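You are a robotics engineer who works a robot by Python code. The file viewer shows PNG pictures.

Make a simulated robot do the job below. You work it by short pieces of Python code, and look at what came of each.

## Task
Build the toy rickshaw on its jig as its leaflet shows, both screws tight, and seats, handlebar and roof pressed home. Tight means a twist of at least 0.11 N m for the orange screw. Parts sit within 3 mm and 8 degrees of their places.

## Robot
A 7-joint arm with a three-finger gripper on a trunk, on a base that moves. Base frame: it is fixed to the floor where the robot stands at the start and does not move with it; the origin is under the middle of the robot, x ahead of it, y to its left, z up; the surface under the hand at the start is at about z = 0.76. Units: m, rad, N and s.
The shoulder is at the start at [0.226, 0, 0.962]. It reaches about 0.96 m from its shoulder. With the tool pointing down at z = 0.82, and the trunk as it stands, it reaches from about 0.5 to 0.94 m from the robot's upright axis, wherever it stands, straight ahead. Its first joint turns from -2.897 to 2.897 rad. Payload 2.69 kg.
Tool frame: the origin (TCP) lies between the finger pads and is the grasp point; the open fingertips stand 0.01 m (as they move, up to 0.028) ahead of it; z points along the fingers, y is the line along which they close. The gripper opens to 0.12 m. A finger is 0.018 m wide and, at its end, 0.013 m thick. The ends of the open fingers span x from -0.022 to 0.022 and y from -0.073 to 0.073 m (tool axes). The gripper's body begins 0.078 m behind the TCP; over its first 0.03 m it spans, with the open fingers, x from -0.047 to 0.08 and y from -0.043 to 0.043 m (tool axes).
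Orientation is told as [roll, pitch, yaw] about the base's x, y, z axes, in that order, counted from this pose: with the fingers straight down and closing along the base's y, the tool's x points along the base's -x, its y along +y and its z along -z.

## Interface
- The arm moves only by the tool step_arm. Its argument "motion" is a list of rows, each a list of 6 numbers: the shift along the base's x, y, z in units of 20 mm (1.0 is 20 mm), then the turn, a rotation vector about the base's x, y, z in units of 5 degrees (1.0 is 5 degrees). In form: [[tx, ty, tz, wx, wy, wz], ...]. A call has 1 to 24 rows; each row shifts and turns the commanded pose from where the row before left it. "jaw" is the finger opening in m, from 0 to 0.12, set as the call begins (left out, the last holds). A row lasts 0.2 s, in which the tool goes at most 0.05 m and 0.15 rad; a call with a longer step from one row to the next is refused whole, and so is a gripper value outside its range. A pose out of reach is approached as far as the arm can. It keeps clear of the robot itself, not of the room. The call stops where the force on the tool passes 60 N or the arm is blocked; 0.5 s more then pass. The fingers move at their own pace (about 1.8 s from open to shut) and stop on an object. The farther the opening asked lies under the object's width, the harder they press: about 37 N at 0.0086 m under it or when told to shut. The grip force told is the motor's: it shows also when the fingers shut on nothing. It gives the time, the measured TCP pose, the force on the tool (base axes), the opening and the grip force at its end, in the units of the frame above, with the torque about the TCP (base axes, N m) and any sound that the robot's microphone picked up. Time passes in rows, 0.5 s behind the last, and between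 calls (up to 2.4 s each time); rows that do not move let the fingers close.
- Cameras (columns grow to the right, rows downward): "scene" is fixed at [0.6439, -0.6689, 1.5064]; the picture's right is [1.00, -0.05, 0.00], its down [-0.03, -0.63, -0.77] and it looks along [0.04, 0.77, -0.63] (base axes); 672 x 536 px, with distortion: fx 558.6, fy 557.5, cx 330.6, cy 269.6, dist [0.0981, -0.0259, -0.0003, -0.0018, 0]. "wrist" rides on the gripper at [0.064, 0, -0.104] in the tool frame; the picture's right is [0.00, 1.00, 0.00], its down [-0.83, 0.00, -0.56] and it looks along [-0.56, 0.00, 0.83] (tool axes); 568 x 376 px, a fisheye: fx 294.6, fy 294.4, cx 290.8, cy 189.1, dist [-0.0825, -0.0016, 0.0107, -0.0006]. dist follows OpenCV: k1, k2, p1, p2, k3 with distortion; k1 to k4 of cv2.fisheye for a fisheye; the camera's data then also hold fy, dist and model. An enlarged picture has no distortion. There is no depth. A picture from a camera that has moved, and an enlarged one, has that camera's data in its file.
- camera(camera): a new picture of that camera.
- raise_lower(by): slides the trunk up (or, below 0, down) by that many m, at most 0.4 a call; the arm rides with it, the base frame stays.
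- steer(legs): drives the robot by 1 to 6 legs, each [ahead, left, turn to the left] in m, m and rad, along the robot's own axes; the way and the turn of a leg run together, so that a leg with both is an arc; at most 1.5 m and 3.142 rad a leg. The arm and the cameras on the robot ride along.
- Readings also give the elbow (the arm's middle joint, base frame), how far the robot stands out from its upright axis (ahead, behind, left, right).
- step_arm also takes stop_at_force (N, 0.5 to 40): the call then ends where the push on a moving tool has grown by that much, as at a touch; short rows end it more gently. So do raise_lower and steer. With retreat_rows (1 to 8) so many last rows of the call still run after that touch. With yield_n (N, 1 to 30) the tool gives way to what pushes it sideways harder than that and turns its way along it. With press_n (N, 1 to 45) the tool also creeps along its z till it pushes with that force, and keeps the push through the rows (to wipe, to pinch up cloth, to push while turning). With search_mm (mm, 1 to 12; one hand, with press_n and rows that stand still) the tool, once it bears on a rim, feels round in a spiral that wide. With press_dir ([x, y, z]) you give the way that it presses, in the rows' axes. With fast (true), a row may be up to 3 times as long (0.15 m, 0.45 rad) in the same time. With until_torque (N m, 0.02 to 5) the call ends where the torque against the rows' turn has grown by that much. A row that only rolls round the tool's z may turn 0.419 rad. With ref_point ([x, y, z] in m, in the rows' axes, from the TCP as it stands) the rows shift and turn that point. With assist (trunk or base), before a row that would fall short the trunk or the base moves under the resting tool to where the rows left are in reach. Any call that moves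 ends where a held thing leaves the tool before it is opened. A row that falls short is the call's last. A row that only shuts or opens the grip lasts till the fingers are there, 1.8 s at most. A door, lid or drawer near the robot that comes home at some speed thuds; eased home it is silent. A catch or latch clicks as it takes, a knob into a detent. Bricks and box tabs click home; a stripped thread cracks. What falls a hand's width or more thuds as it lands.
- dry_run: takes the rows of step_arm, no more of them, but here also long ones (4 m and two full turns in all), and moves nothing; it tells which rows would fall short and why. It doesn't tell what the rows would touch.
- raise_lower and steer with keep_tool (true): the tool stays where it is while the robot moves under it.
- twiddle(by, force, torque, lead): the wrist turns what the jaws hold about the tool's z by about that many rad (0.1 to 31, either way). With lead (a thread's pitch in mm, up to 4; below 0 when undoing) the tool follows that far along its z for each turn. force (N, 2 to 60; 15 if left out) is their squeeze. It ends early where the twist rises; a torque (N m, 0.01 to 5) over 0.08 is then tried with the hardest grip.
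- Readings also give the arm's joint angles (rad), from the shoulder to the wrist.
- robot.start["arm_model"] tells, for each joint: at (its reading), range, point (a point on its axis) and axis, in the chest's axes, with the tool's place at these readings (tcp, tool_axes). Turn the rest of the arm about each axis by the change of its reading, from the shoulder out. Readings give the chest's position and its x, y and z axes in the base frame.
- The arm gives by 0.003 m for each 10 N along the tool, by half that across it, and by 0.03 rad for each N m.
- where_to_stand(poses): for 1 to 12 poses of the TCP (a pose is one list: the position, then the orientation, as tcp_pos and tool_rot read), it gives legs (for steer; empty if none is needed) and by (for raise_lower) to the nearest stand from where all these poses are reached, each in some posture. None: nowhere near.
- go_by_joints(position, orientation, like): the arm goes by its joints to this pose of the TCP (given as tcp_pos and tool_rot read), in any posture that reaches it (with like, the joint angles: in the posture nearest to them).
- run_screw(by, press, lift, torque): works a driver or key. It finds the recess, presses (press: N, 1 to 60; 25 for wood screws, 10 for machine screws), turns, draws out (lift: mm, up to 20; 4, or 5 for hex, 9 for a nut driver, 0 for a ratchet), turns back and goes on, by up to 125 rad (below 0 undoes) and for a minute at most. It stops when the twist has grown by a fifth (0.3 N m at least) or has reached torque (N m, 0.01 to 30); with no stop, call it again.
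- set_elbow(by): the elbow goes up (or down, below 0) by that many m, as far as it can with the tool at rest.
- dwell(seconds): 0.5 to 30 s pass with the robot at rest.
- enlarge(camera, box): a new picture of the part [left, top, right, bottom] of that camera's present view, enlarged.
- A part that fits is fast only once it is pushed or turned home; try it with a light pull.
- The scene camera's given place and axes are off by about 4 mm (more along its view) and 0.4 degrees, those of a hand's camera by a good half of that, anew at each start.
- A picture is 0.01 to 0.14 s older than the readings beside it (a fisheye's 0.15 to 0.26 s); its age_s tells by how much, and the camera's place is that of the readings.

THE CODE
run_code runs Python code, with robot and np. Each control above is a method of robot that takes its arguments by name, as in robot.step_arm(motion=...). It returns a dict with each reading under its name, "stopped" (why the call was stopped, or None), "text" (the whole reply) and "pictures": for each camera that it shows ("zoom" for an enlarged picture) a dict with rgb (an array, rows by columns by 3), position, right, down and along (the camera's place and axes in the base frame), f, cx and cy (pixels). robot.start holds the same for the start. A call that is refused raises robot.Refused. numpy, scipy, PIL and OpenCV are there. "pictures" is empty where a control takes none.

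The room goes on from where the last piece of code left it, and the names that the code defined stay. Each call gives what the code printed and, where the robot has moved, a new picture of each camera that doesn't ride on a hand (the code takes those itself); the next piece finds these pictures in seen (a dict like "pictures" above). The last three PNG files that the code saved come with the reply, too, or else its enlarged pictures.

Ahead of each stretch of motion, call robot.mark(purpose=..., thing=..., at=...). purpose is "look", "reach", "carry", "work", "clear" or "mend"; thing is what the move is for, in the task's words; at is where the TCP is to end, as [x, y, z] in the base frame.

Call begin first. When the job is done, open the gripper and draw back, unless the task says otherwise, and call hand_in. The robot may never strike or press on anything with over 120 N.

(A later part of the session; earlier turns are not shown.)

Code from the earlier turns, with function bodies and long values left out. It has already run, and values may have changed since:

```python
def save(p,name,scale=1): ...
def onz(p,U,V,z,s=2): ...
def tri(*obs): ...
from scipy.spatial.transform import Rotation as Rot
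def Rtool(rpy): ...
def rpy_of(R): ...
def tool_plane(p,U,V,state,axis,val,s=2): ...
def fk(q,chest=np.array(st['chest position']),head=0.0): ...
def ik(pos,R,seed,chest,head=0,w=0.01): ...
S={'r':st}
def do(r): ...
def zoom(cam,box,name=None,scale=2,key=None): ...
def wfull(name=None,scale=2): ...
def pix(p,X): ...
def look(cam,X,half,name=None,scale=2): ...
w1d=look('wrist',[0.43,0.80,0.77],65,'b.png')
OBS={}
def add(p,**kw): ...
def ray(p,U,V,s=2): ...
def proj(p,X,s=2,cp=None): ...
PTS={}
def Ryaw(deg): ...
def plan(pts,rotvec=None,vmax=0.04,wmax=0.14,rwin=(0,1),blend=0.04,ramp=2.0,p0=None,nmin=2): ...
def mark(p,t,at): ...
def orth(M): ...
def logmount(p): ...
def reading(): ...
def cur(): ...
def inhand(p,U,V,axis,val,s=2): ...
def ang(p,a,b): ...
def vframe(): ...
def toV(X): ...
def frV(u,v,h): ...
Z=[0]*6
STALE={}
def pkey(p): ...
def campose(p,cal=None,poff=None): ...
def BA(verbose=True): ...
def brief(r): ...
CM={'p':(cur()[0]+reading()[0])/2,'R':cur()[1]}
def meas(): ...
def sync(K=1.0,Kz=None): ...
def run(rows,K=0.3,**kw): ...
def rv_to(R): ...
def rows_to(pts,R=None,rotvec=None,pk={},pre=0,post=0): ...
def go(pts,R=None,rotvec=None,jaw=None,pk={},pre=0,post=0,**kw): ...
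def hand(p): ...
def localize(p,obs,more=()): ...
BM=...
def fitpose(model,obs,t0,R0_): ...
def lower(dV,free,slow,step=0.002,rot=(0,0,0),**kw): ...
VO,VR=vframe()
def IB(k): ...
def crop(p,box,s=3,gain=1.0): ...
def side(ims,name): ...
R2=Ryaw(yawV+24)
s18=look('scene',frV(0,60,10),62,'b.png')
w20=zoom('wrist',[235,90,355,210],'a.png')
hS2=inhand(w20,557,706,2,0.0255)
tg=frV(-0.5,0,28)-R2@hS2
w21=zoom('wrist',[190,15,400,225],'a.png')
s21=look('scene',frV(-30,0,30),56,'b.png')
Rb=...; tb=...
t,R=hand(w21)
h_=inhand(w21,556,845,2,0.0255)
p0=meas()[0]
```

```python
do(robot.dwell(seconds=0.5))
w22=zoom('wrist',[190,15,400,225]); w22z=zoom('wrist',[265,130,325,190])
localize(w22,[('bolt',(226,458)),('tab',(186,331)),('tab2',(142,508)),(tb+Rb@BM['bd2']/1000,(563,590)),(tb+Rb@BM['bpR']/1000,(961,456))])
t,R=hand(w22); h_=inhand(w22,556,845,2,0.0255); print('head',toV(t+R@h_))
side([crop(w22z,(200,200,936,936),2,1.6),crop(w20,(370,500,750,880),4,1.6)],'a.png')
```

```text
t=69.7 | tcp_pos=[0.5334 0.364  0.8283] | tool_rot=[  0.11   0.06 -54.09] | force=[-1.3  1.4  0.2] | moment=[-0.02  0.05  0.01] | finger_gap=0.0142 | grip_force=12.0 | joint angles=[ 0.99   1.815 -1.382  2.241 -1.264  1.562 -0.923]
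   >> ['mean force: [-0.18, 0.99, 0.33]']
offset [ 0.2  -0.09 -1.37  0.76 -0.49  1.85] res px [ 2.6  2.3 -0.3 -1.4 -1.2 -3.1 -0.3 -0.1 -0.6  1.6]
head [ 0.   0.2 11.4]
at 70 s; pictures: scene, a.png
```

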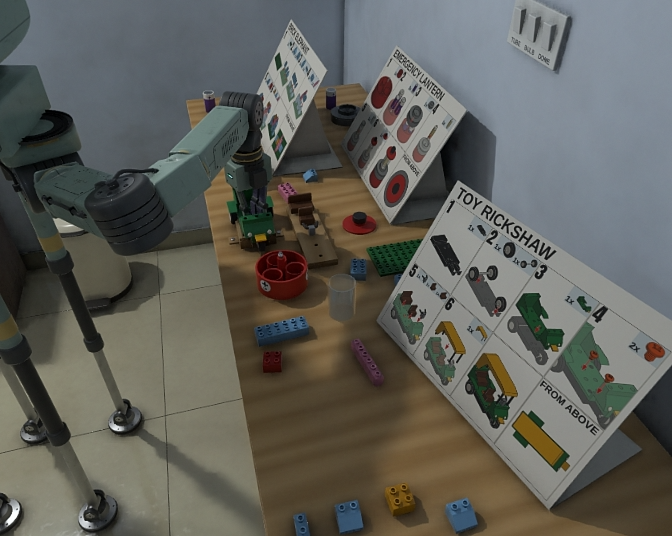

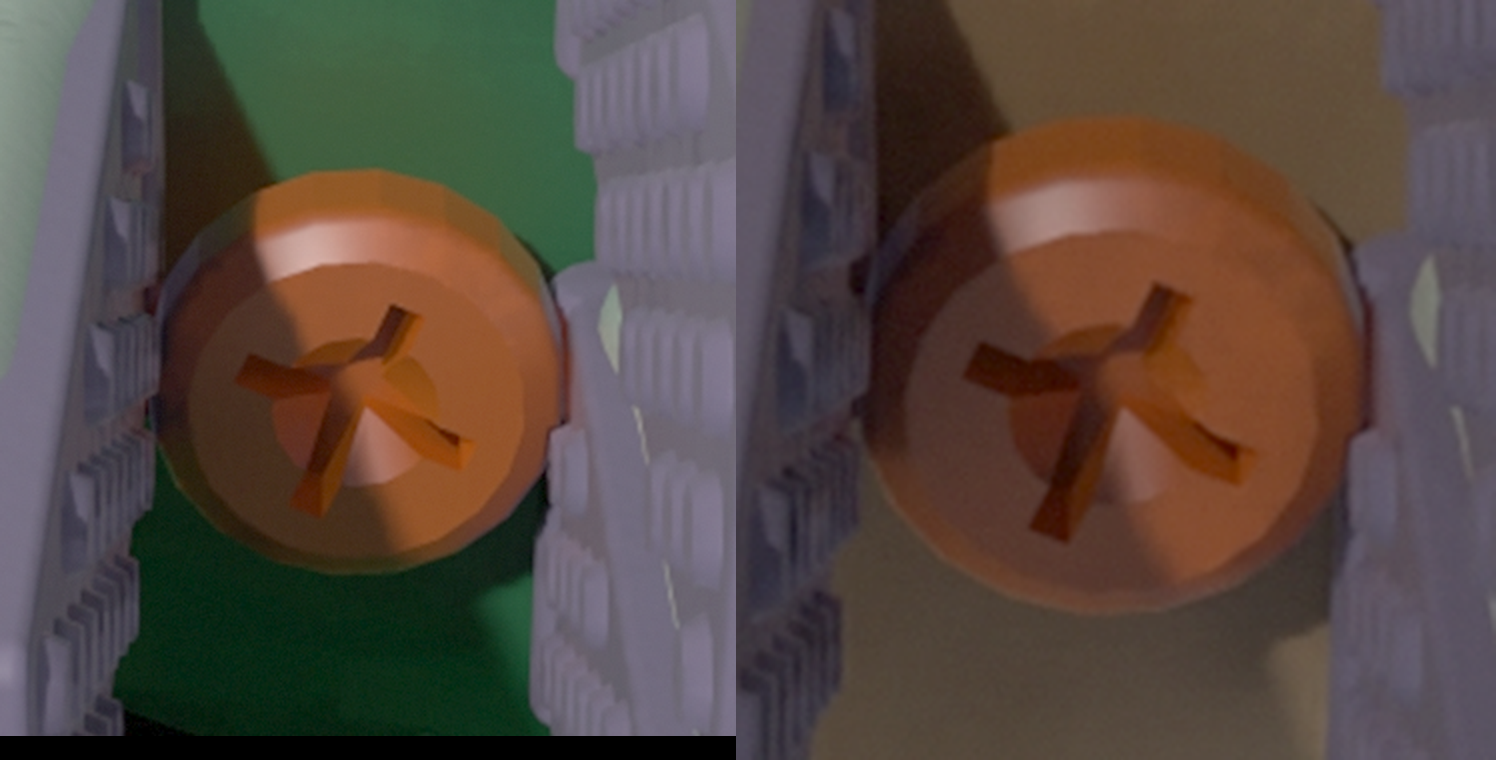

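```python
print(PTS['dhole'],PTS['dtip'])
za_=0.771
butt=onz(w1d,293,686,za_); coll=onz(w1d,640,618,za_-0.003); print(butt,coll,np.linalg.norm(onz(w1d,495,599,za_)-onz(w1d,505,693,za_)))
dD=PTS['dtip']-butt; print(np.linalg.norm(dD)); dD[2]=0; dD/=np.linalg.norm(dD); yawD=np.degrees(np.arctan2(dD[1],dD[0])); print(yawD)
p0=CM['p'].copy()
mark('clear','second orange screw',p0+[0,0,0.065])
run([Z],jaw=0.019)
go(p0+[0,0,0.062]-VR[:,0]*0.002,pk=dict(vmax=0.025))
tg=butt+0.068*dD; tg[2]=0.855
mark('reach','screwdriver',tg)
go([[0.50,0.45,0.925],[tg[0]+0.005,tg[1]-0.03,0.915],tg],Ryaw(yawD-180),jaw=0.055,post=2,pk=dict(blend=0.05))
w23=zoom('wrist',[170,0,420,250],'a.png'); s23=look('scene',[0.42,0.84,0.78],56,'b.png')
```

```text
[0.4182 0.7793 0.7865] [0.3824 0.9659 0.7615]
[0.4236 0.7626 0.771 ] [0.4024 0.8712 0.768 ] 0.03242921879888618
0.20764844746220149
101.45735803686439
t=70.4 | tcp_pos=[0.5341 0.3652 0.8296] | tool_rot=[  0.11   0.11 -54.26] | force=[ 1.9 -0.5  3.8] | moment=[-0.06 -0.03  0.04] | finger_gap=0.0183 | grip_force=0.1 | joint angles=[ 0.988  1.815 -1.381  2.239 -1.262  1.562 -0.922]
   >> ['mean force: [0.63, 1.0, 1.71]']
t=71.8 | tcp_pos=[0.5331 0.368  0.8908] | tool_rot=[  0.11   0.11 -54.26] | force=[ 0.   1.  -0.4] | moment=[-0.02  0.   -0.03] | finger_gap=0.0183 | grip_force=0.2 | joint angles=[ 0.99   1.88  -1.25   2.173 -1.134  1.646 -0.944]
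   at [0.5328 0.3673 0.8901] err cam [-0.4 -0.2 -0.1] read [0.2 1.3 1.3] rpy [  0.1    0.05 -54.16]
t=75.3 | tcp_pos=[0.4103 0.8312 0.8538] | tool_rot=[  0.17   0.06 -78.95] | force=[ 0.4 -0.1  0. ] | moment=[ 0.    0.01 -0.03] | finger_gap=0.0544 | grip_force=0.1 | joint angles=[-0.428  1.887 -1.604  1.415 -1.257  1.587  0.073]
   >> ['mean force: [0.13, 0.31, -0.12]']
   at [0.4099 0.8315 0.8546] err cam [-0.6  2.6  0.3] read [ 0.2  1.9 -1.2] rpy [  0.17   0.02 -78.88]
at 75 s; pictures: scene, a.png, b.png
```

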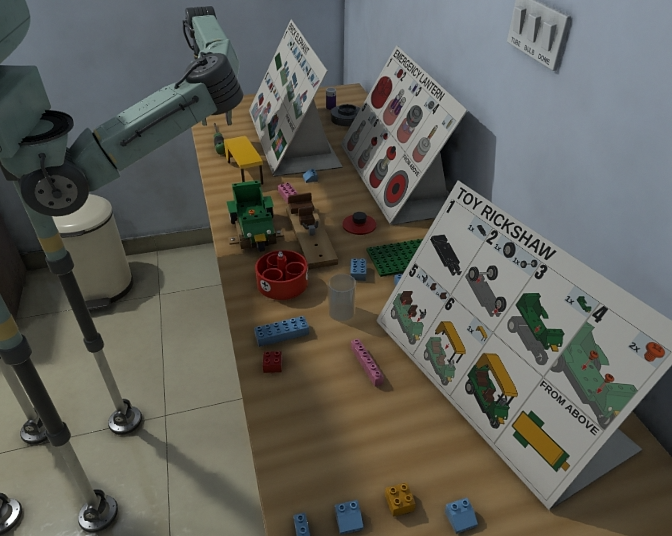

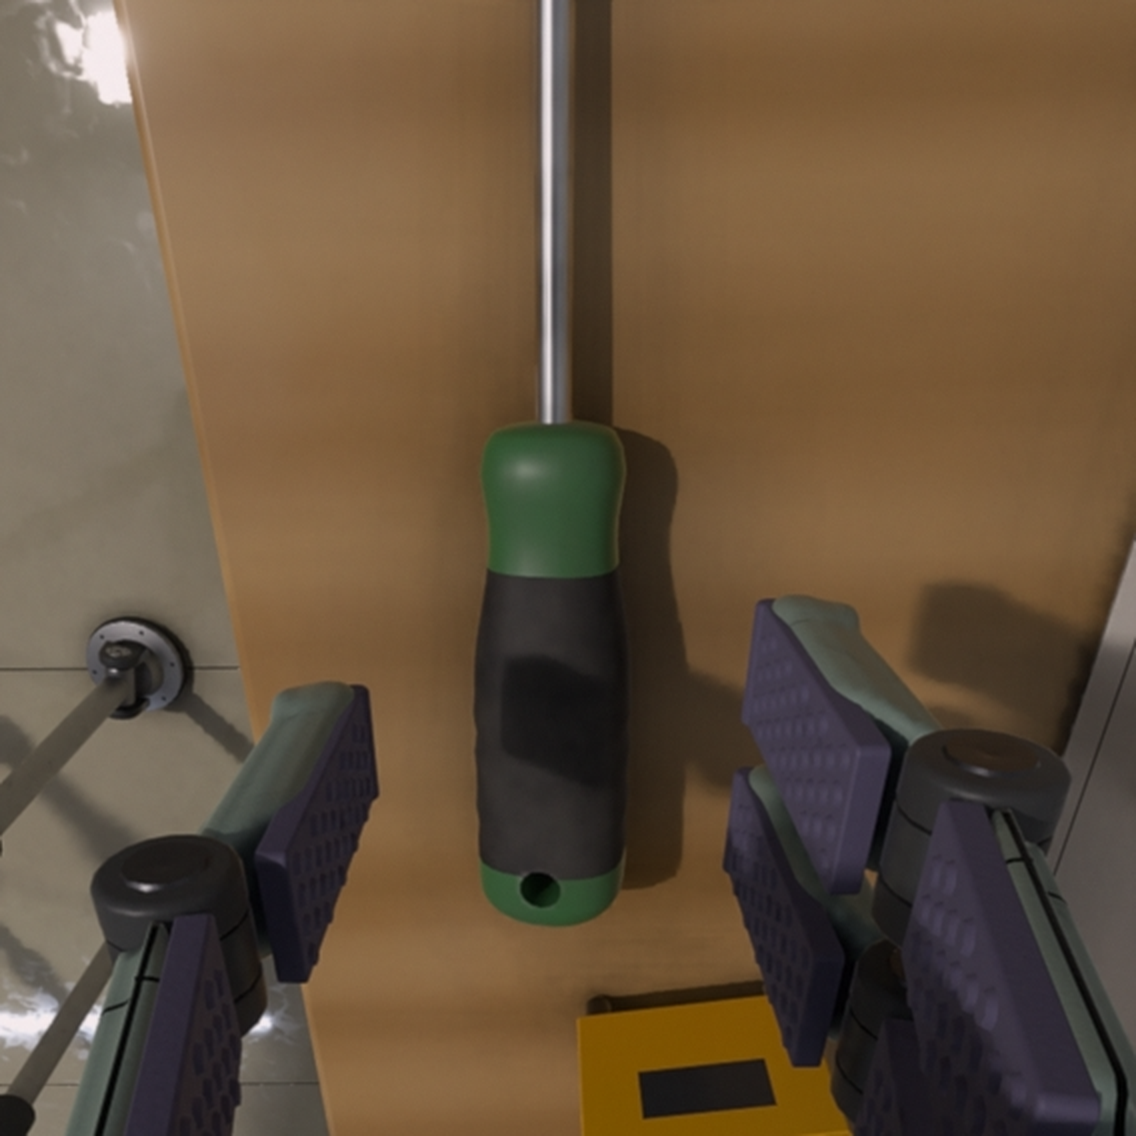

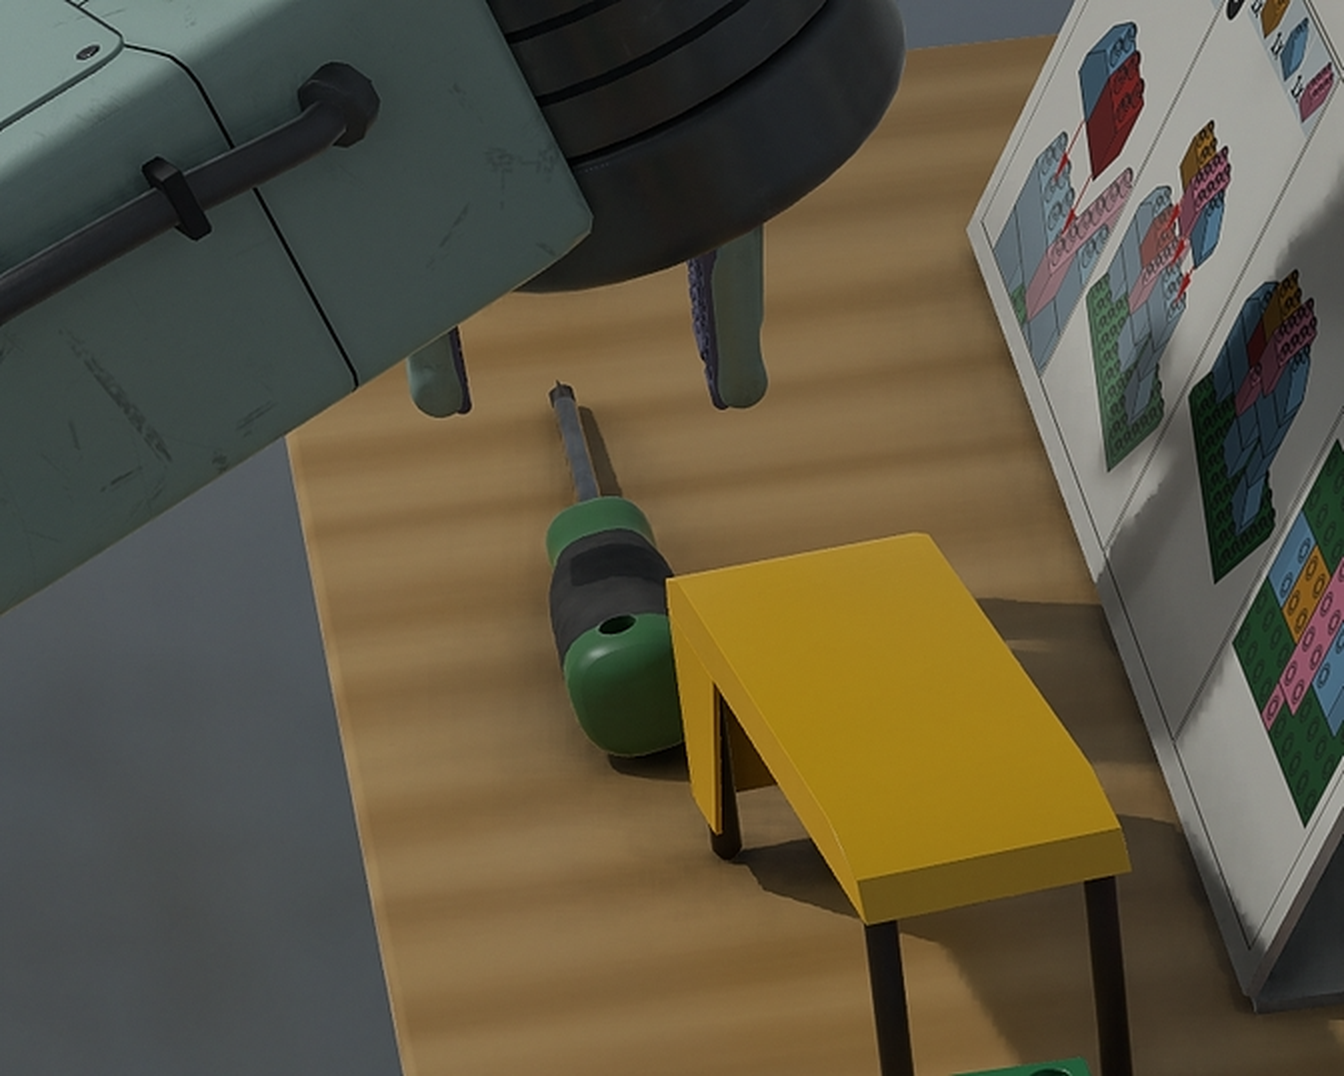

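```python
STALE[pkey(w23)]=0.0008
add(w23,dhole=(539,890))
X,e=tri(*OBS['dhole']); print(X,e)
def axz(s): return 0.7735-0.058*s
for V,l,r_ in [(440,487,621),(470,481,627),(520,486,622),(560,488,618),(600,483,621),(650,476,627),(700,474,629),(750,475,629),(800,477,627),(850,479,626),(890,484,620)]:
    z=0.77
    for _ in range(3):
        c=onz(w23,(l+r_)/2,V,z); s=(c-butt)@dD; z=axz(s)
    print(round(1000*s),c,round(1000*np.linalg.norm(onz(w23,l,V,z)-onz(w23,r_,V,z)),1))
c0=onz(w23,555,420,axz(.107)); c1=onz(w23,556,2,axz(.165)); print(c0,c1,np.degrees(np.arctan2(*(c1-c0)[1::-1])))
se=zoom('scene',[215,340,405,492],'a.png')
w23r=look('wrist',[0.47,0.72,0.79],45,'b.png')
sj=look('scene',frV(-30,0,30),56,'c.png')
```

```text
[0.418  0.7796 0.7862] [0.2, 0.3, 0.3, 0.7]
103 [0.4032 0.8639 0.7675] 24.2
98 [0.4042 0.859  0.7678] 26.7
90 [0.406  0.8505 0.7683] 25.5
82 [0.4072 0.8434 0.7687] 24.9
75 [0.4086 0.8359 0.7692] 26.9
65 [0.4105 0.8262 0.7697] 30.3
55 [0.4126 0.816  0.7703] 31.9
44 [0.4149 0.8053 0.771 ] 32.6
32 [0.4173 0.7939 0.7717] 32.6
20 [0.4199 0.7818 0.7724] 32.9
9 [0.4219 0.7716 0.773 ] 31.2
[0.4027 0.8671 0.7673] [0.3913 0.9223 0.7639] 101.63058984289937
at 75 s; pictures: a.png, b.png, c.png
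```

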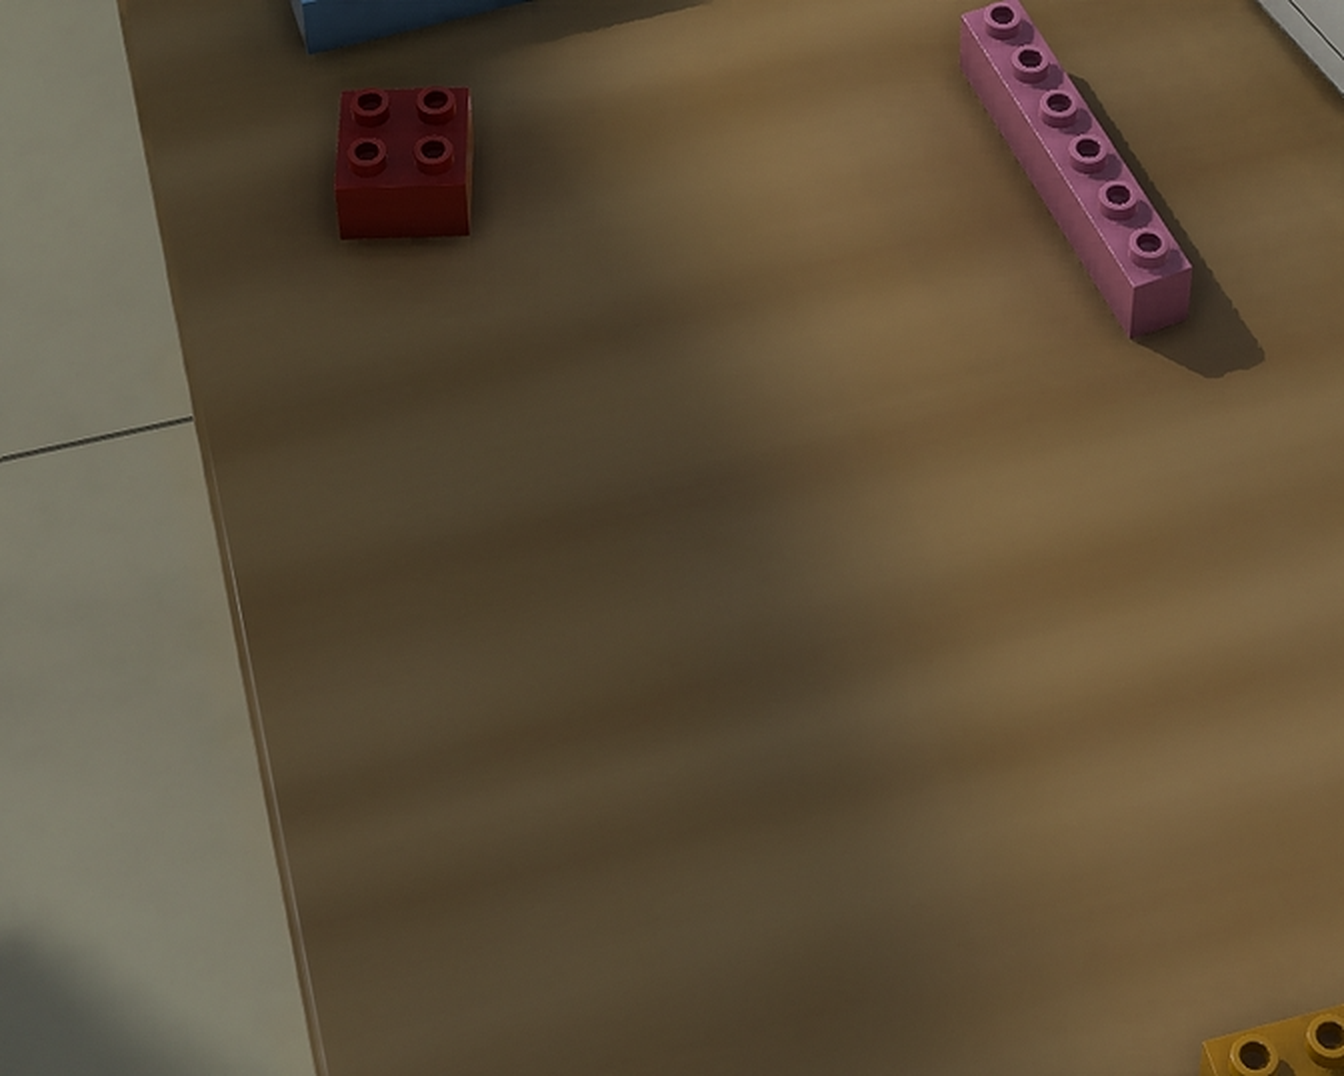

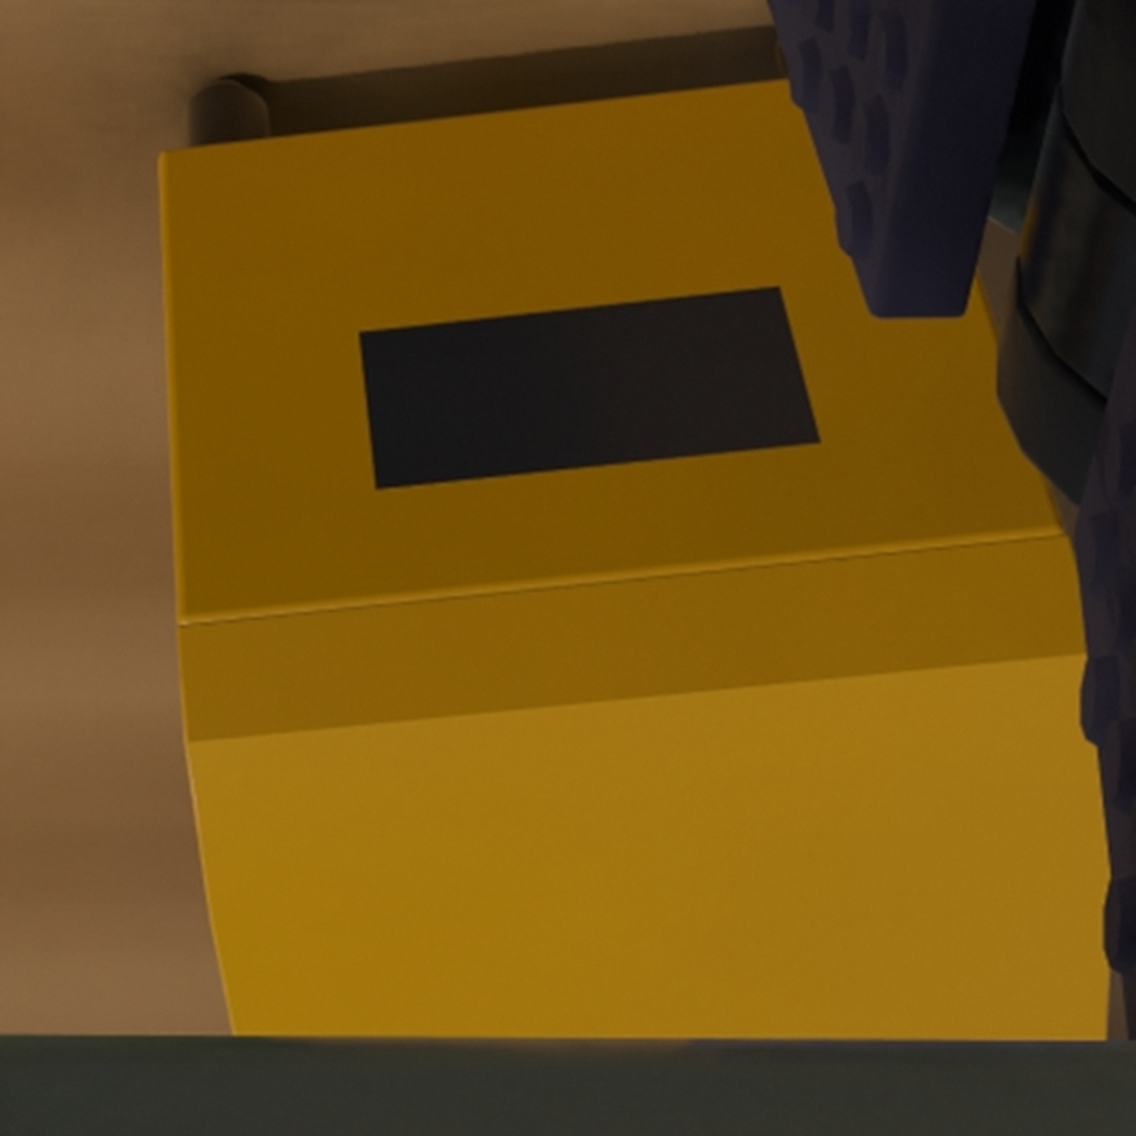

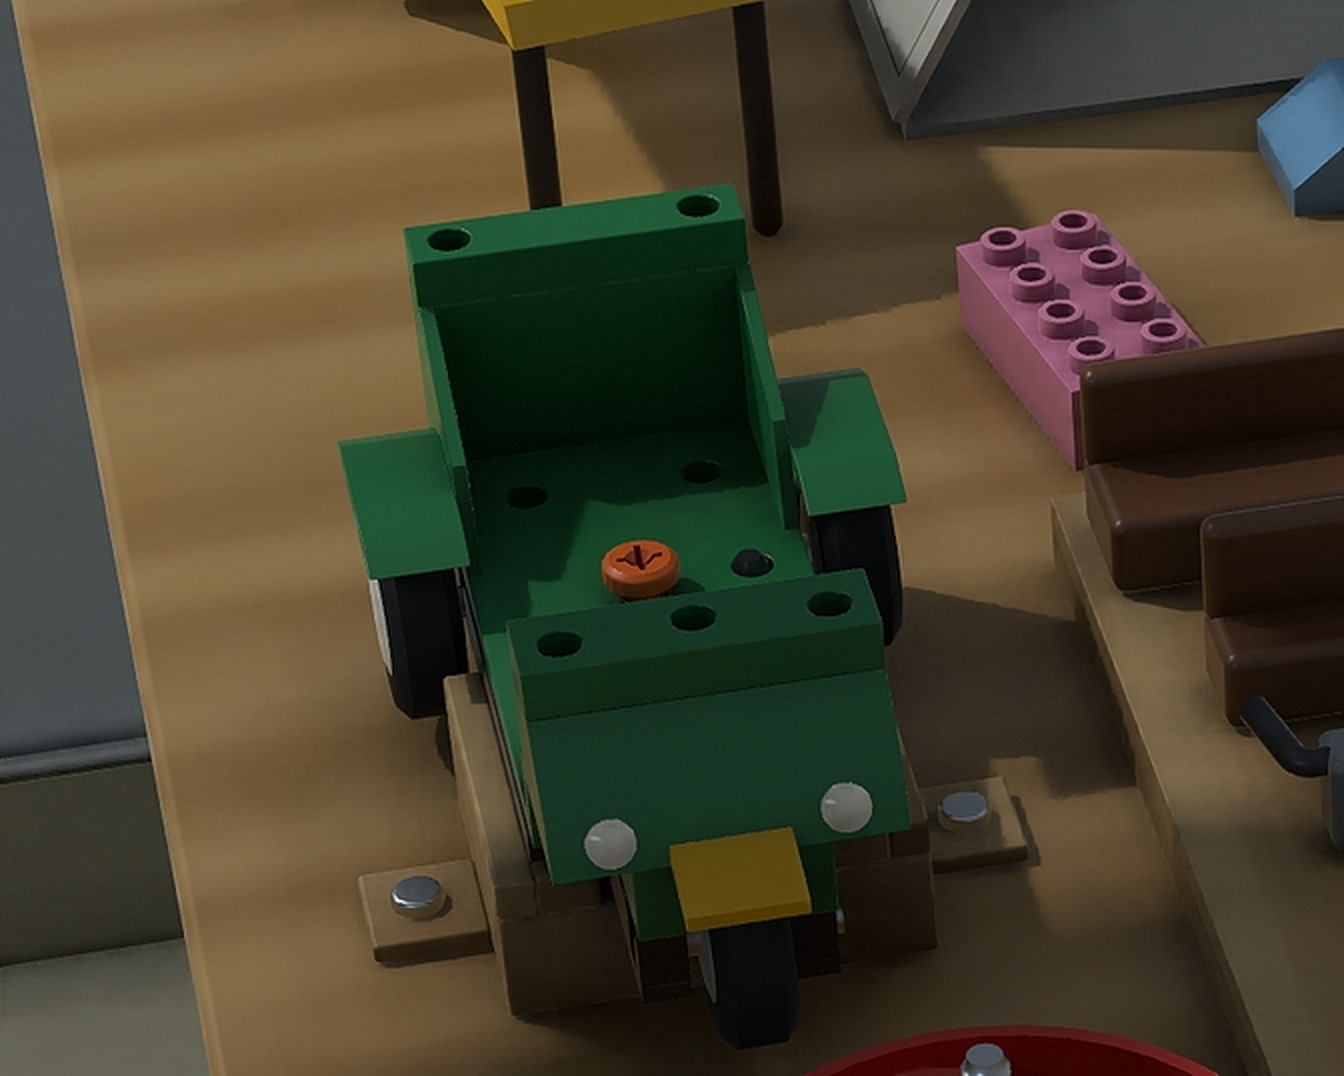

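```python
ZT=0.755
e1=onz(se,117,0,ZT-0.002); e2=onz(se,314,1070,ZT-0.002); eD=(e1-e2)/np.linalg.norm(e1-e2); eN=np.array([eD[1],-eD[0],0]); psi=np.degrees(np.arctan2(eN[1],eN[0])); print(e1,e2,psi)
yawD=101.7; dD=np.array([np.cos(np.radians(yawD)),np.sin(np.radians(yawD)),0])
DHOME=np.array([0.4151,0.8045,0.7935]); RD=Ryaw(yawD-180)
t,R=hand(w23); CM['p']=(t+CM['p'])/2
mark('reach','screwdriver',DHOME)
go([DHOME+[0,0,0.03],DHOME],RD,pk=dict(vmax=0.02))
run([Z,Z],jaw=0.027)
w24=zoom('wrist',[170,0,420,250],'a.png')
E0=e2+eD*((np.array([0.54,-0.115,0])-e2)@eD); E0[2]=ZT; print(E0)
q=np.array(S['r']['joint angles']); ch=np.array(S['r']['chest position'])
RE=Ryaw(psi-180)
RH=Rot.from_rotvec(-np.radians(86.7)*np.array([-eN[1],eN[0],0])).as_matrix()@RE; print(RH)
for p_,R_ in [([0.5,0.4,0.92],Ryaw(-120)),(E0+[0,0,0.04],RE),(E0-0.035*eN+[0,0,0.018],RH)]:
    q,e=ik(np.array(p_),R_,q,ch); print(np.round(q,2),e,fk(q,ch)[2][3])
```

```text
[0.5033 0.0593 0.753 ] [ 0.5668 -0.2417  0.753 ] 11.907765504400661
t=76.9 | tcp_pos=[0.4148 0.8046 0.7907] | tool_rot=[  0.23   0.   -78.21] | force=[0.2 0.2 0.3] | moment=[-0.02  0.   -0.02] | finger_gap=0.0544 | grip_force=0.1 | joint angles=[-0.34   1.82  -1.658  1.569 -1.325  1.487  0.112]
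   at [0.4145 0.804  0.7905] err cam [-0.9 -1.1 -3.2] read [-0.3  0.1 -2.8] rpy [  0.2    0.06 -78.2 ]
t=78.1 | tcp_pos=[0.4146 0.8039 0.7916] | tool_rot=[  0.23   0.   -78.32] | force=[ 0.1 -1.6  0.7] | moment=[ 0.02 -0.02 -0.01] | finger_gap=0.0334 | grip_force=21.5 | joint angles=[-0.34   1.822 -1.656  1.567 -1.323  1.487  0.112]
   >> ['mean force: [0.13, 0.04, 0.19]']
[ 0.5401 -0.115   0.755 ]
[[ 0.0563  0.2063  0.9769]
 [ 0.0119 -0.9785  0.206 ]
 [ 0.9983 -0.     -0.0576]]
[ 0.91  1.89 -1.14  2.2  -1.06  1.71  0.35] 9.098990323550893e-05 [0.4088 0.0562 1.0893]
[ 1.65  1.75 -1.57  1.58 -1.4   1.57 -0.28] 4.7146583392838404e-05 [ 0.1835 -0.0541  1.025 ]
[ 2.23  0.65 -1.2   1.76 -1.18  1.11 -1.13] 7.769501415858264e-05 [0.0622 0.1022 0.6832]
at 78 s; pictures: scene, a.png
```

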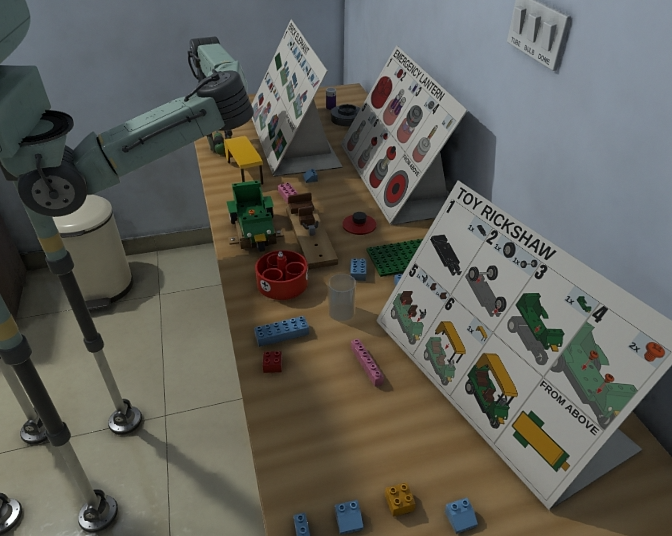

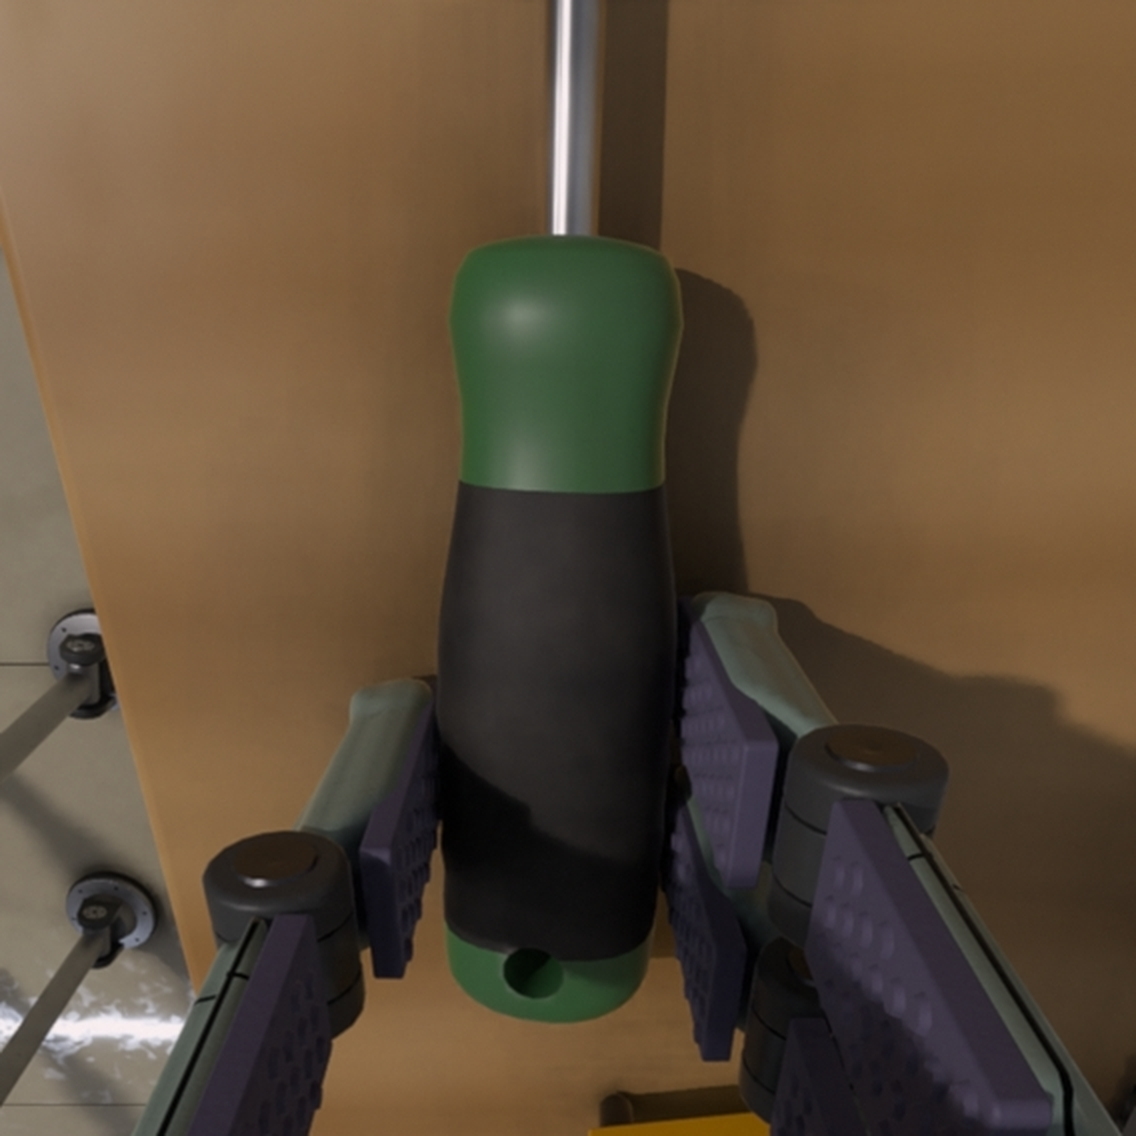

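```python
DHOME=meas()[0].copy(); sync(1)
tgE=np.r_[(E0-0.002*eN)[:2],DHOME[2]]
def row(dp,rv=np.zeros(3)): return list(np.array(dp)/0.02)+list(np.array(rv)/np.radians(5))
rvH=Rot.from_matrix(RH@RE.T).as_rotvec()
pre=E0-0.095*eN+[0,0,0.022]
rr=[row([0,0,0.13]),row(np.array([0.53,0.35,0.92])-DHOME-[0,0,0.13],[0,0,np.radians(-20)]),row(tgE+[0,0,0.1]-np.array([0.53,0.35,0.92]),[0,0,np.radians(-70)]),row([0,0,-0.1]),row(pre-tgE,rvH),row(0.06*eN),row([0,0,0.06]),row([0.02,0.1,0.2],-rvH)]
tx=robot.dry_run(motion=rr)['text']; print(tx)
if 'every row' in tx:
    mark('carry','screwdriver',tgE)
    go([DHOME+[0,0,0.125],[0.53,0.35,0.92],[tgE[0],tgE[1]+0.03,0.90],tgE+[0,0,0.015]],RE,post=3,pk=dict(rwin=(0.3,0.92),blend=0.07,vmax=0.049,ramp=1))
    s25=zoom('scene',[215,340,405,492],'a.png'); w25=zoom('wrist',[170,0,420,250],'b.png')
```

```text
would fall short: row 5 (row 5: the arm would meet the robot's body; short by 0.043 m and 0.698 rad; another posture of the arm reaches the last pose; with assist the robot looks for a place from which the rows are in reach)
at 78 s; pictures: scene
```

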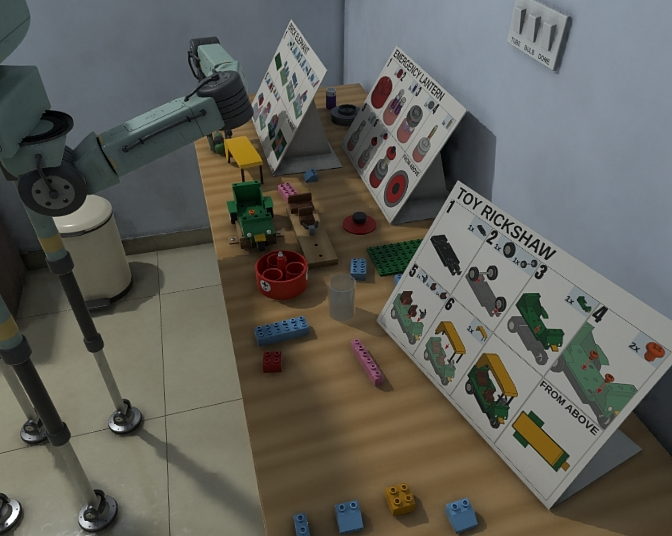

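```python
def seq(y,ps,tilt=86.7,back=0.09):
    E=e2+eD*((y-e2[1])/eD[1]); E[2]=ZT
    n=np.array([np.cos(np.radians(ps)),np.sin(np.radians(ps)),0]); tE=np.r_[(E-0.002*n)[:2],DHOME[2]]
    rv=-np.radians(tilt)*np.array([-n[1],n[0],0]); pre=E-back*n+[0,0,0.022]; dy=np.radians(ps-yawD)
    mid=np.array([0.53,0.35,0.92]) if y<0.3 else tE+[0,0,0.12]
    return [row([0,0,0.13]),row(mid-DHOME-[0,0,0.13],[0,0,0.2*dy]),row(tE+[0,0,0.1]-mid,[0,0,0.8*dy]),row([0,0,-0.1]),row(pre-tE,rv),row((back-0.035)*n),row([0,0,0.06]),row([0.02,0.0,0.2],-rv)]
for y,ps in [(-0.2,12),(-0.24,0),(-0.115,-10),(-0.115,-25),(-0.18,-10),(-0.18,-25),(-0.07,-30),(0.80,12),(0.88,30),(0.88,45),(0.80,45),(0.92,12)]:
    print(y,ps,robot.dry_run(motion=seq(y,ps))['text'][:200])
```

```text
-0.2 12 every row is in reach
-0.24 0 would fall short: row 8 (row 8: joint 6 at its end (1 is at the shoulder); short by 0.003 m and 0.017 rad; the last pose is in reach with the trunk moved by 0.05 m; with assist the robot looks for a p
-0.115 -10 would fall short: row 5 (row 5: the arm would meet the robot's body; short by 0.053 m and 0.89 rad; another posture of the arm reaches the last pose; with assist the robot looks for a place from which
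-0.115 -25 would fall short: row 5 (row 5: the arm would meet the robot's body; short by 0.053 m and 0.89 rad; another posture of the arm reaches the last pose; with assist the robot looks for a place from which
-0.18 -10 would fall short: row 5 (row 5: the arm would meet the robot's body; short by 0.044 m and 0.733 rad; another posture of the arm reaches the last pose; with assist the robot looks for a place from whic
-0.18 -25 would fall short: row 5 (row 5: the arm would meet the robot's body; short by 0.049 m and 0.82 rad; another posture of the arm reaches the last pose; with assist the robot looks for a place from which
-0.07 -30 would fall short: row 5 (row 5: the arm would meet the robot's body; short by 0.052 m and 0.873 rad; another posture of the arm reaches the last pose; with assist the robot looks for a place from whic
0.8 12 every row is in reach
0.88 30 every row is in reach
0.88 45 every row is in reach
0.8 45 every row is in reach
0.92 12 every row is in reach
at 78 s; pictures: scene
```

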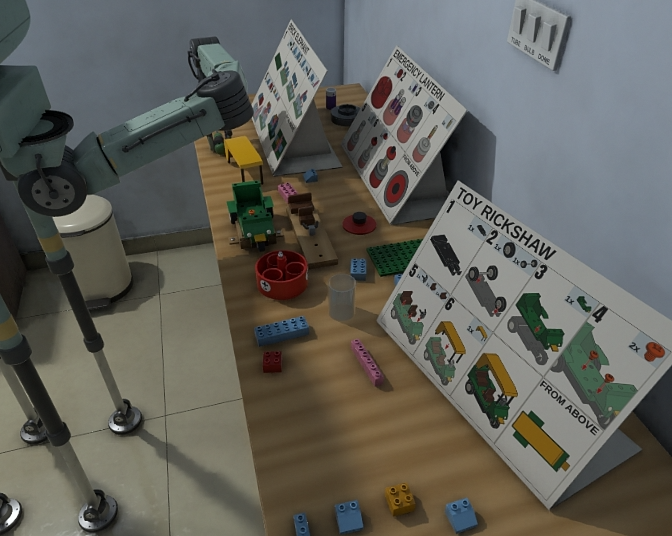

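```python
def jac(q,ch):
    p,R,_=fk(q,ch); J=np.zeros((6,7))
    for i in range(7):
        d=q.copy(); d[i]+=1e-5; p2,R2_,_=fk(d,ch); J[:3,i]=(p2-p)/1e-5; J[3:,i]=Rot.from_matrix(R2_@R.T).as_rotvec()/1e-5
    return J
def sim(rows,q,ch,n=6):
    p,R,_=fk(q,ch); out=[]
    for j,x in enumerate(rows):
        for k in range(n):
            p=p+0.02*np.array(x[:3])/n; R=Rot.from_rotvec(np.radians(5)*np.array(x[3:])/n).as_matrix()@R
            q,e=ik(p,R,q,ch,w=0.02); P_=fk(q,ch)[2]; out.append((j,q.copy(),e,P_[3],P_[5]))
    return out
q=np.array(S['r']['joint angles'])
for y,ps in [(0.84,12),(0.88,25)]:
    print(y,ps)
    for i,(j,q_,e,el,wr_) in enumerate(sim(seq(y,ps),q,ch)):
        if j>=4 and i%2==1: print(j,np.round(q_,2),round(e,3),'elbow',np.round(el,3),'past edge',round((el-e1)@eN,3),'wrist',np.round(wr_,3))
```

```text
0.84 12
4 [-0.66  1.87 -1.74  1.77 -1.72  1.65  2.2 ] 0.0 elbow [0.427 0.542 1.063] past edge 0.025 wrist [0.197 0.812 0.994]
4 [-0.99  1.98 -2.08  1.82 -1.87  1.82  2.51] 0.0 elbow [0.336 0.601 1.089] past edge -0.052 wrist [0.085 0.788 0.908]
4 [-1.42  1.96 -2.54  1.71 -1.85  2.    2.73] 0.002 elbow [0.208 0.645 1.073] past edge -0.168 wrist [0.021 0.775 0.791]
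5 [-1.37  1.96 -2.53  1.72 -1.89  1.99  2.71] 0.001 elbow [0.223 0.644 1.072] past edge -0.154 wrist [0.039 0.778 0.791]
5 [-1.33  1.96 -2.52  1.72 -1.93  1.98  2.69] 0.001 elbow [0.238 0.641 1.071] past edge -0.139 wrist [0.057 0.782 0.791]
5 [-1.28  1.95 -2.51  1.72 -1.98  1.98  2.67] 0.001 elbow [0.254 0.639 1.069] past edge -0.125 wrist [0.075 0.786 0.791]
6 [-1.27  2.   -2.5   1.75 -1.96  1.98  2.65] 0.001 elbow [0.255 0.633 1.086] past edge -0.125 wrist [0.075 0.786 0.811]
6 [-1.26  2.04 -2.48  1.77 -1.95  1.98  2.63] 0.001 elbow [0.256 0.627 1.101] past edge -0.125 wrist [0.075 0.786 0.831]
6 [-1.25  2.08 -2.46  1.79 -1.95  1.98  2.6 ] 0.001 elbow [0.259 0.62  1.115] past edge -0.123 wrist [0.075 0.786 0.851]
7 [-0.81  2.08 -1.82  1.81 -1.86  1.93  2.26] 0.001 elbow [0.37  0.556 1.132] past edge -0.028 wrist [0.116 0.793 1.03 ]
7 [-0.63  2.05 -1.46  1.6  -1.56  1.88  1.97] 0.001 elbow [0.413 0.518 1.13 ] past edge 0.006 wrist [0.206 0.811 1.178]
7 [-0.61  2.06 -1.37  1.2  -1.16  1.92  1.72] 0.001 elbow [0.413 0.511 1.139] past edge 0.004 wrist [0.324 0.835 1.274]
0.88 25
4 [-0.67  1.84 -1.72  1.73 -1.8   1.58  1.97] 0.0 elbow [0.427 0.546 1.054] past edge 0.026 wrist [0.198 0.821 0.994]
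4 [-0.91  1.92 -2.    1.89 -2.09  1.77  2.35] 0.0 elbow [0.362 0.592 1.073] past edge -0.029 wrist [0.095 0.772 0.908]
4 [-1.33  1.96 -2.48  1.83 -2.11  1.97  2.68] 0.001 elbow [0.236 0.641 1.074] past edge -0.141 wrist [0.036 0.745 0.791]
5 [-1.29  1.95 -2.47  1.82 -2.15  1.95  2.65] 0.001 elbow [0.251 0.639 1.072] past edge -0.127 wrist [0.053 0.753 0.791]
5 [-1.24  1.94 -2.46  1.81 -2.21  1.94  2.62] 0.001 elbow [0.267 0.636 1.068] past edge -0.113 wrist [0.069 0.76  0.791]
5 [-1.19  1.93 -2.44  1.79 -2.26  1.93  2.59] 0.001 elbow [0.282 0.633 1.064] past edge -0.098 wrist [0.086 0.768 0.791]
6 [-1.18  1.97 -2.42  1.82 -2.24  1.93  2.57] 0.001 elbow [0.284 0.627 1.079] past edge -0.098 wrist [0.086 0.768 0.811]
6 [-1.16  2.01 -2.39  1.84 -2.23  1.93  2.54] 0.001 elbow [0.287 0.62  1.093] past edge -0.096 wrist [0.086 0.768 0.831]
6 [-1.14  2.05 -2.36  1.86 -2.23  1.93  2.51] 0.001 elbow [0.291 0.613 1.106] past edge -0.093 wrist [0.086 0.768 0.851]
7 [-0.75  2.01 -1.73  1.86 -2.05  1.84  2.08] 0.0 elbow [0.391 0.552 1.111] past edge -0.008 wrist [0.125 0.783 1.03 ]
7 [-0.65  1.99 -1.43  1.56 -1.65  1.82  1.74] 0.0 elbow [0.414 0.528 1.115] past edge 0.009 wrist [0.208 0.819 1.178]
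7 [-0.73  2.07 -1.44  1.04 -1.19  1.93  1.44] 0.001 elbow [0.386 0.539 1.138] past edge -0.016 wrist [0.318 0.867 1.274]
at 78 s; pictures: none, as the robot has not moved
```

```python
g1=onz(w23,115,0,ZT-0.002); g2=onz(w23,330,1130,ZT-0.002); print(g1,g2,(g1-e1)@eN,(g2-e1)@eN)
E0=g2+eD*((0.86-g2[1])/eD[1]); E0[2]=ZT; print(E0)
tgE=np.r_[(E0-0.002*eN)[:2],DHOME[2]]
tx=robot.dry_run(motion=seq(0.86,psi))['text']; print(tx)
if 'every row' in tx:
    mark('carry','screwdriver',tgE)
    go([DHOME+[0,0,0.035],tgE+[0,0,0.035],tgE+[0,0,0.008]],RE,post=3,pk=dict(rwin=(0.15,0.92),blend=0.03,vmax=0.02))
    w25=zoom('wrist',[170,0,420,250],'b.png')
```

```text
[0.323  0.9103 0.753 ] [0.3764 0.6588 0.753 ] -0.0008289152308319566 -0.0004576687186262036
[0.334 0.86  0.755]
every row is in reach
t=81.8 | tcp_pos=[0.3335 0.8579 0.8007] | tool_rot=[   0.11    0.11 -167.65] | force=[-0.7 -0.6 -0.8] | moment=[ 0.    0.02 -0.03] | finger_gap=0.0334 | grip_force=22.0 | joint angles=[-0.572  1.89  -1.74   1.459 -1.232  1.449  1.77 ]
   >> ['mean force: [0.07, -0.13, -0.74]']
   at [0.3328 0.8584 0.8006] err cam [ 0.  -0.7  0.8] read [ 1.5 -1.7  1.1] rpy [   0.08    0.07 -167.66]
at 82 s; pictures: scene, b.png
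```

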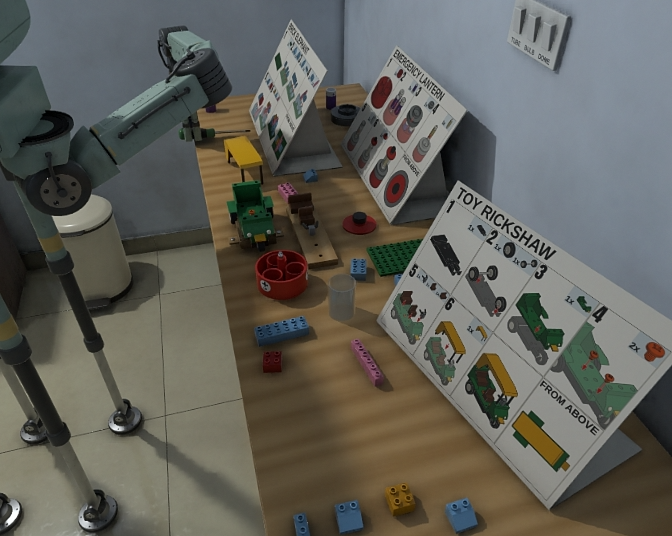

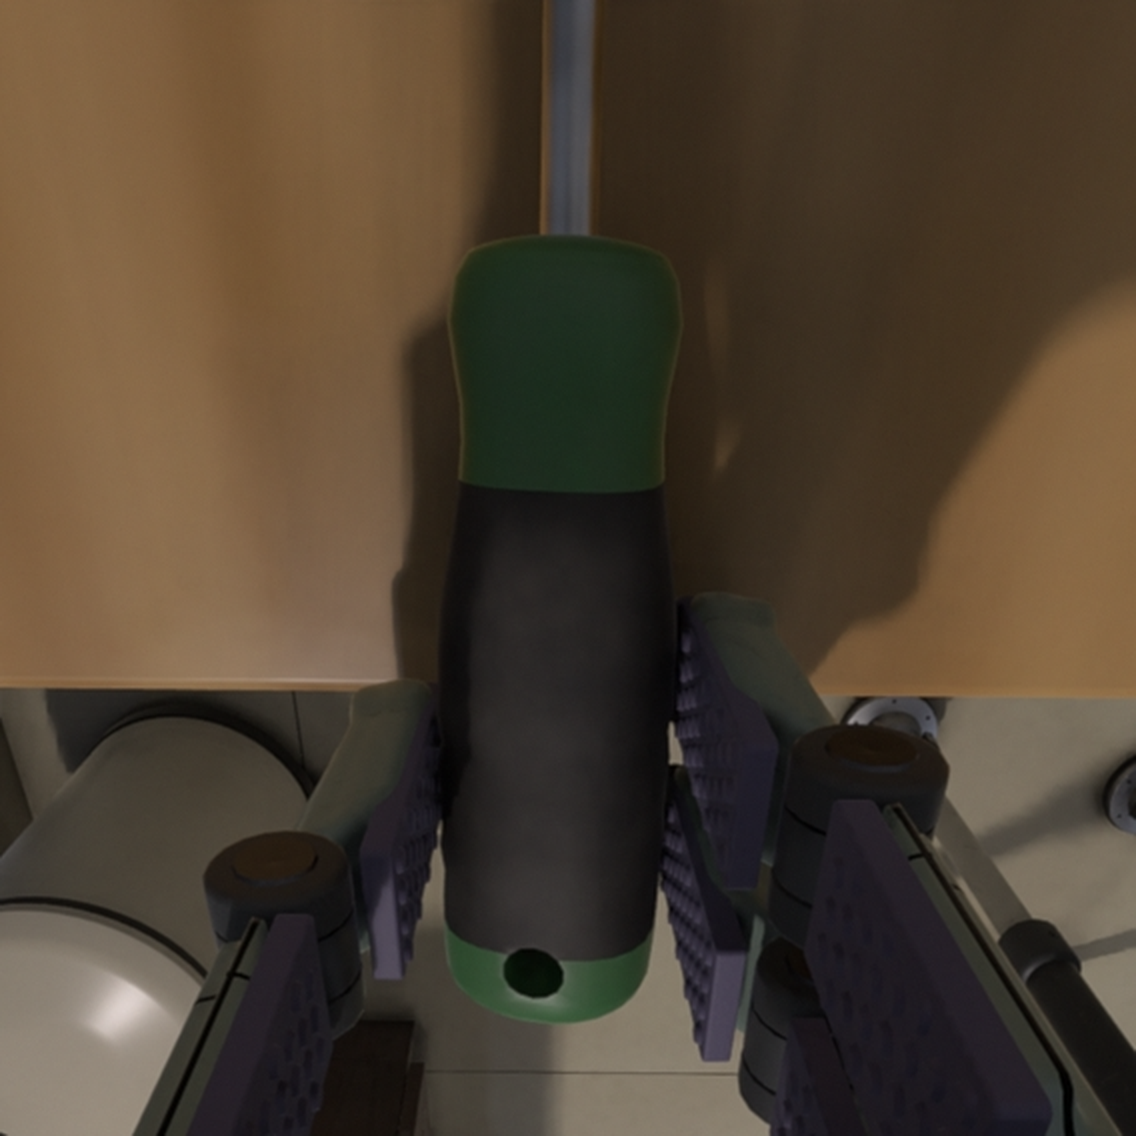

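```python
s25=look('scene',E0+0.05*eN+[0,0,0.03],56,'a.png')
t,R=hand(w25)
print('edge in hand',1000*R.T@(onz(w25,200,690,ZT-0.002)-t),1000*R.T@(onz(w25,1000,698,ZT-0.002)-t))
print('hole in hand',1000*inhand(w25,533,973,2,0.005),'collar end',1000*inhand(w25,567,236,2,0.02))
```

```text
edge in hand [  1.2459 -58.2203  47.4166] [ 0.5322 73.2211 47.5409]
hole in hand [-23.5997  -3.1958   5.    ] collar end [63.438   0.3544 20.    ]
at 82 s; pictures: a.png
```

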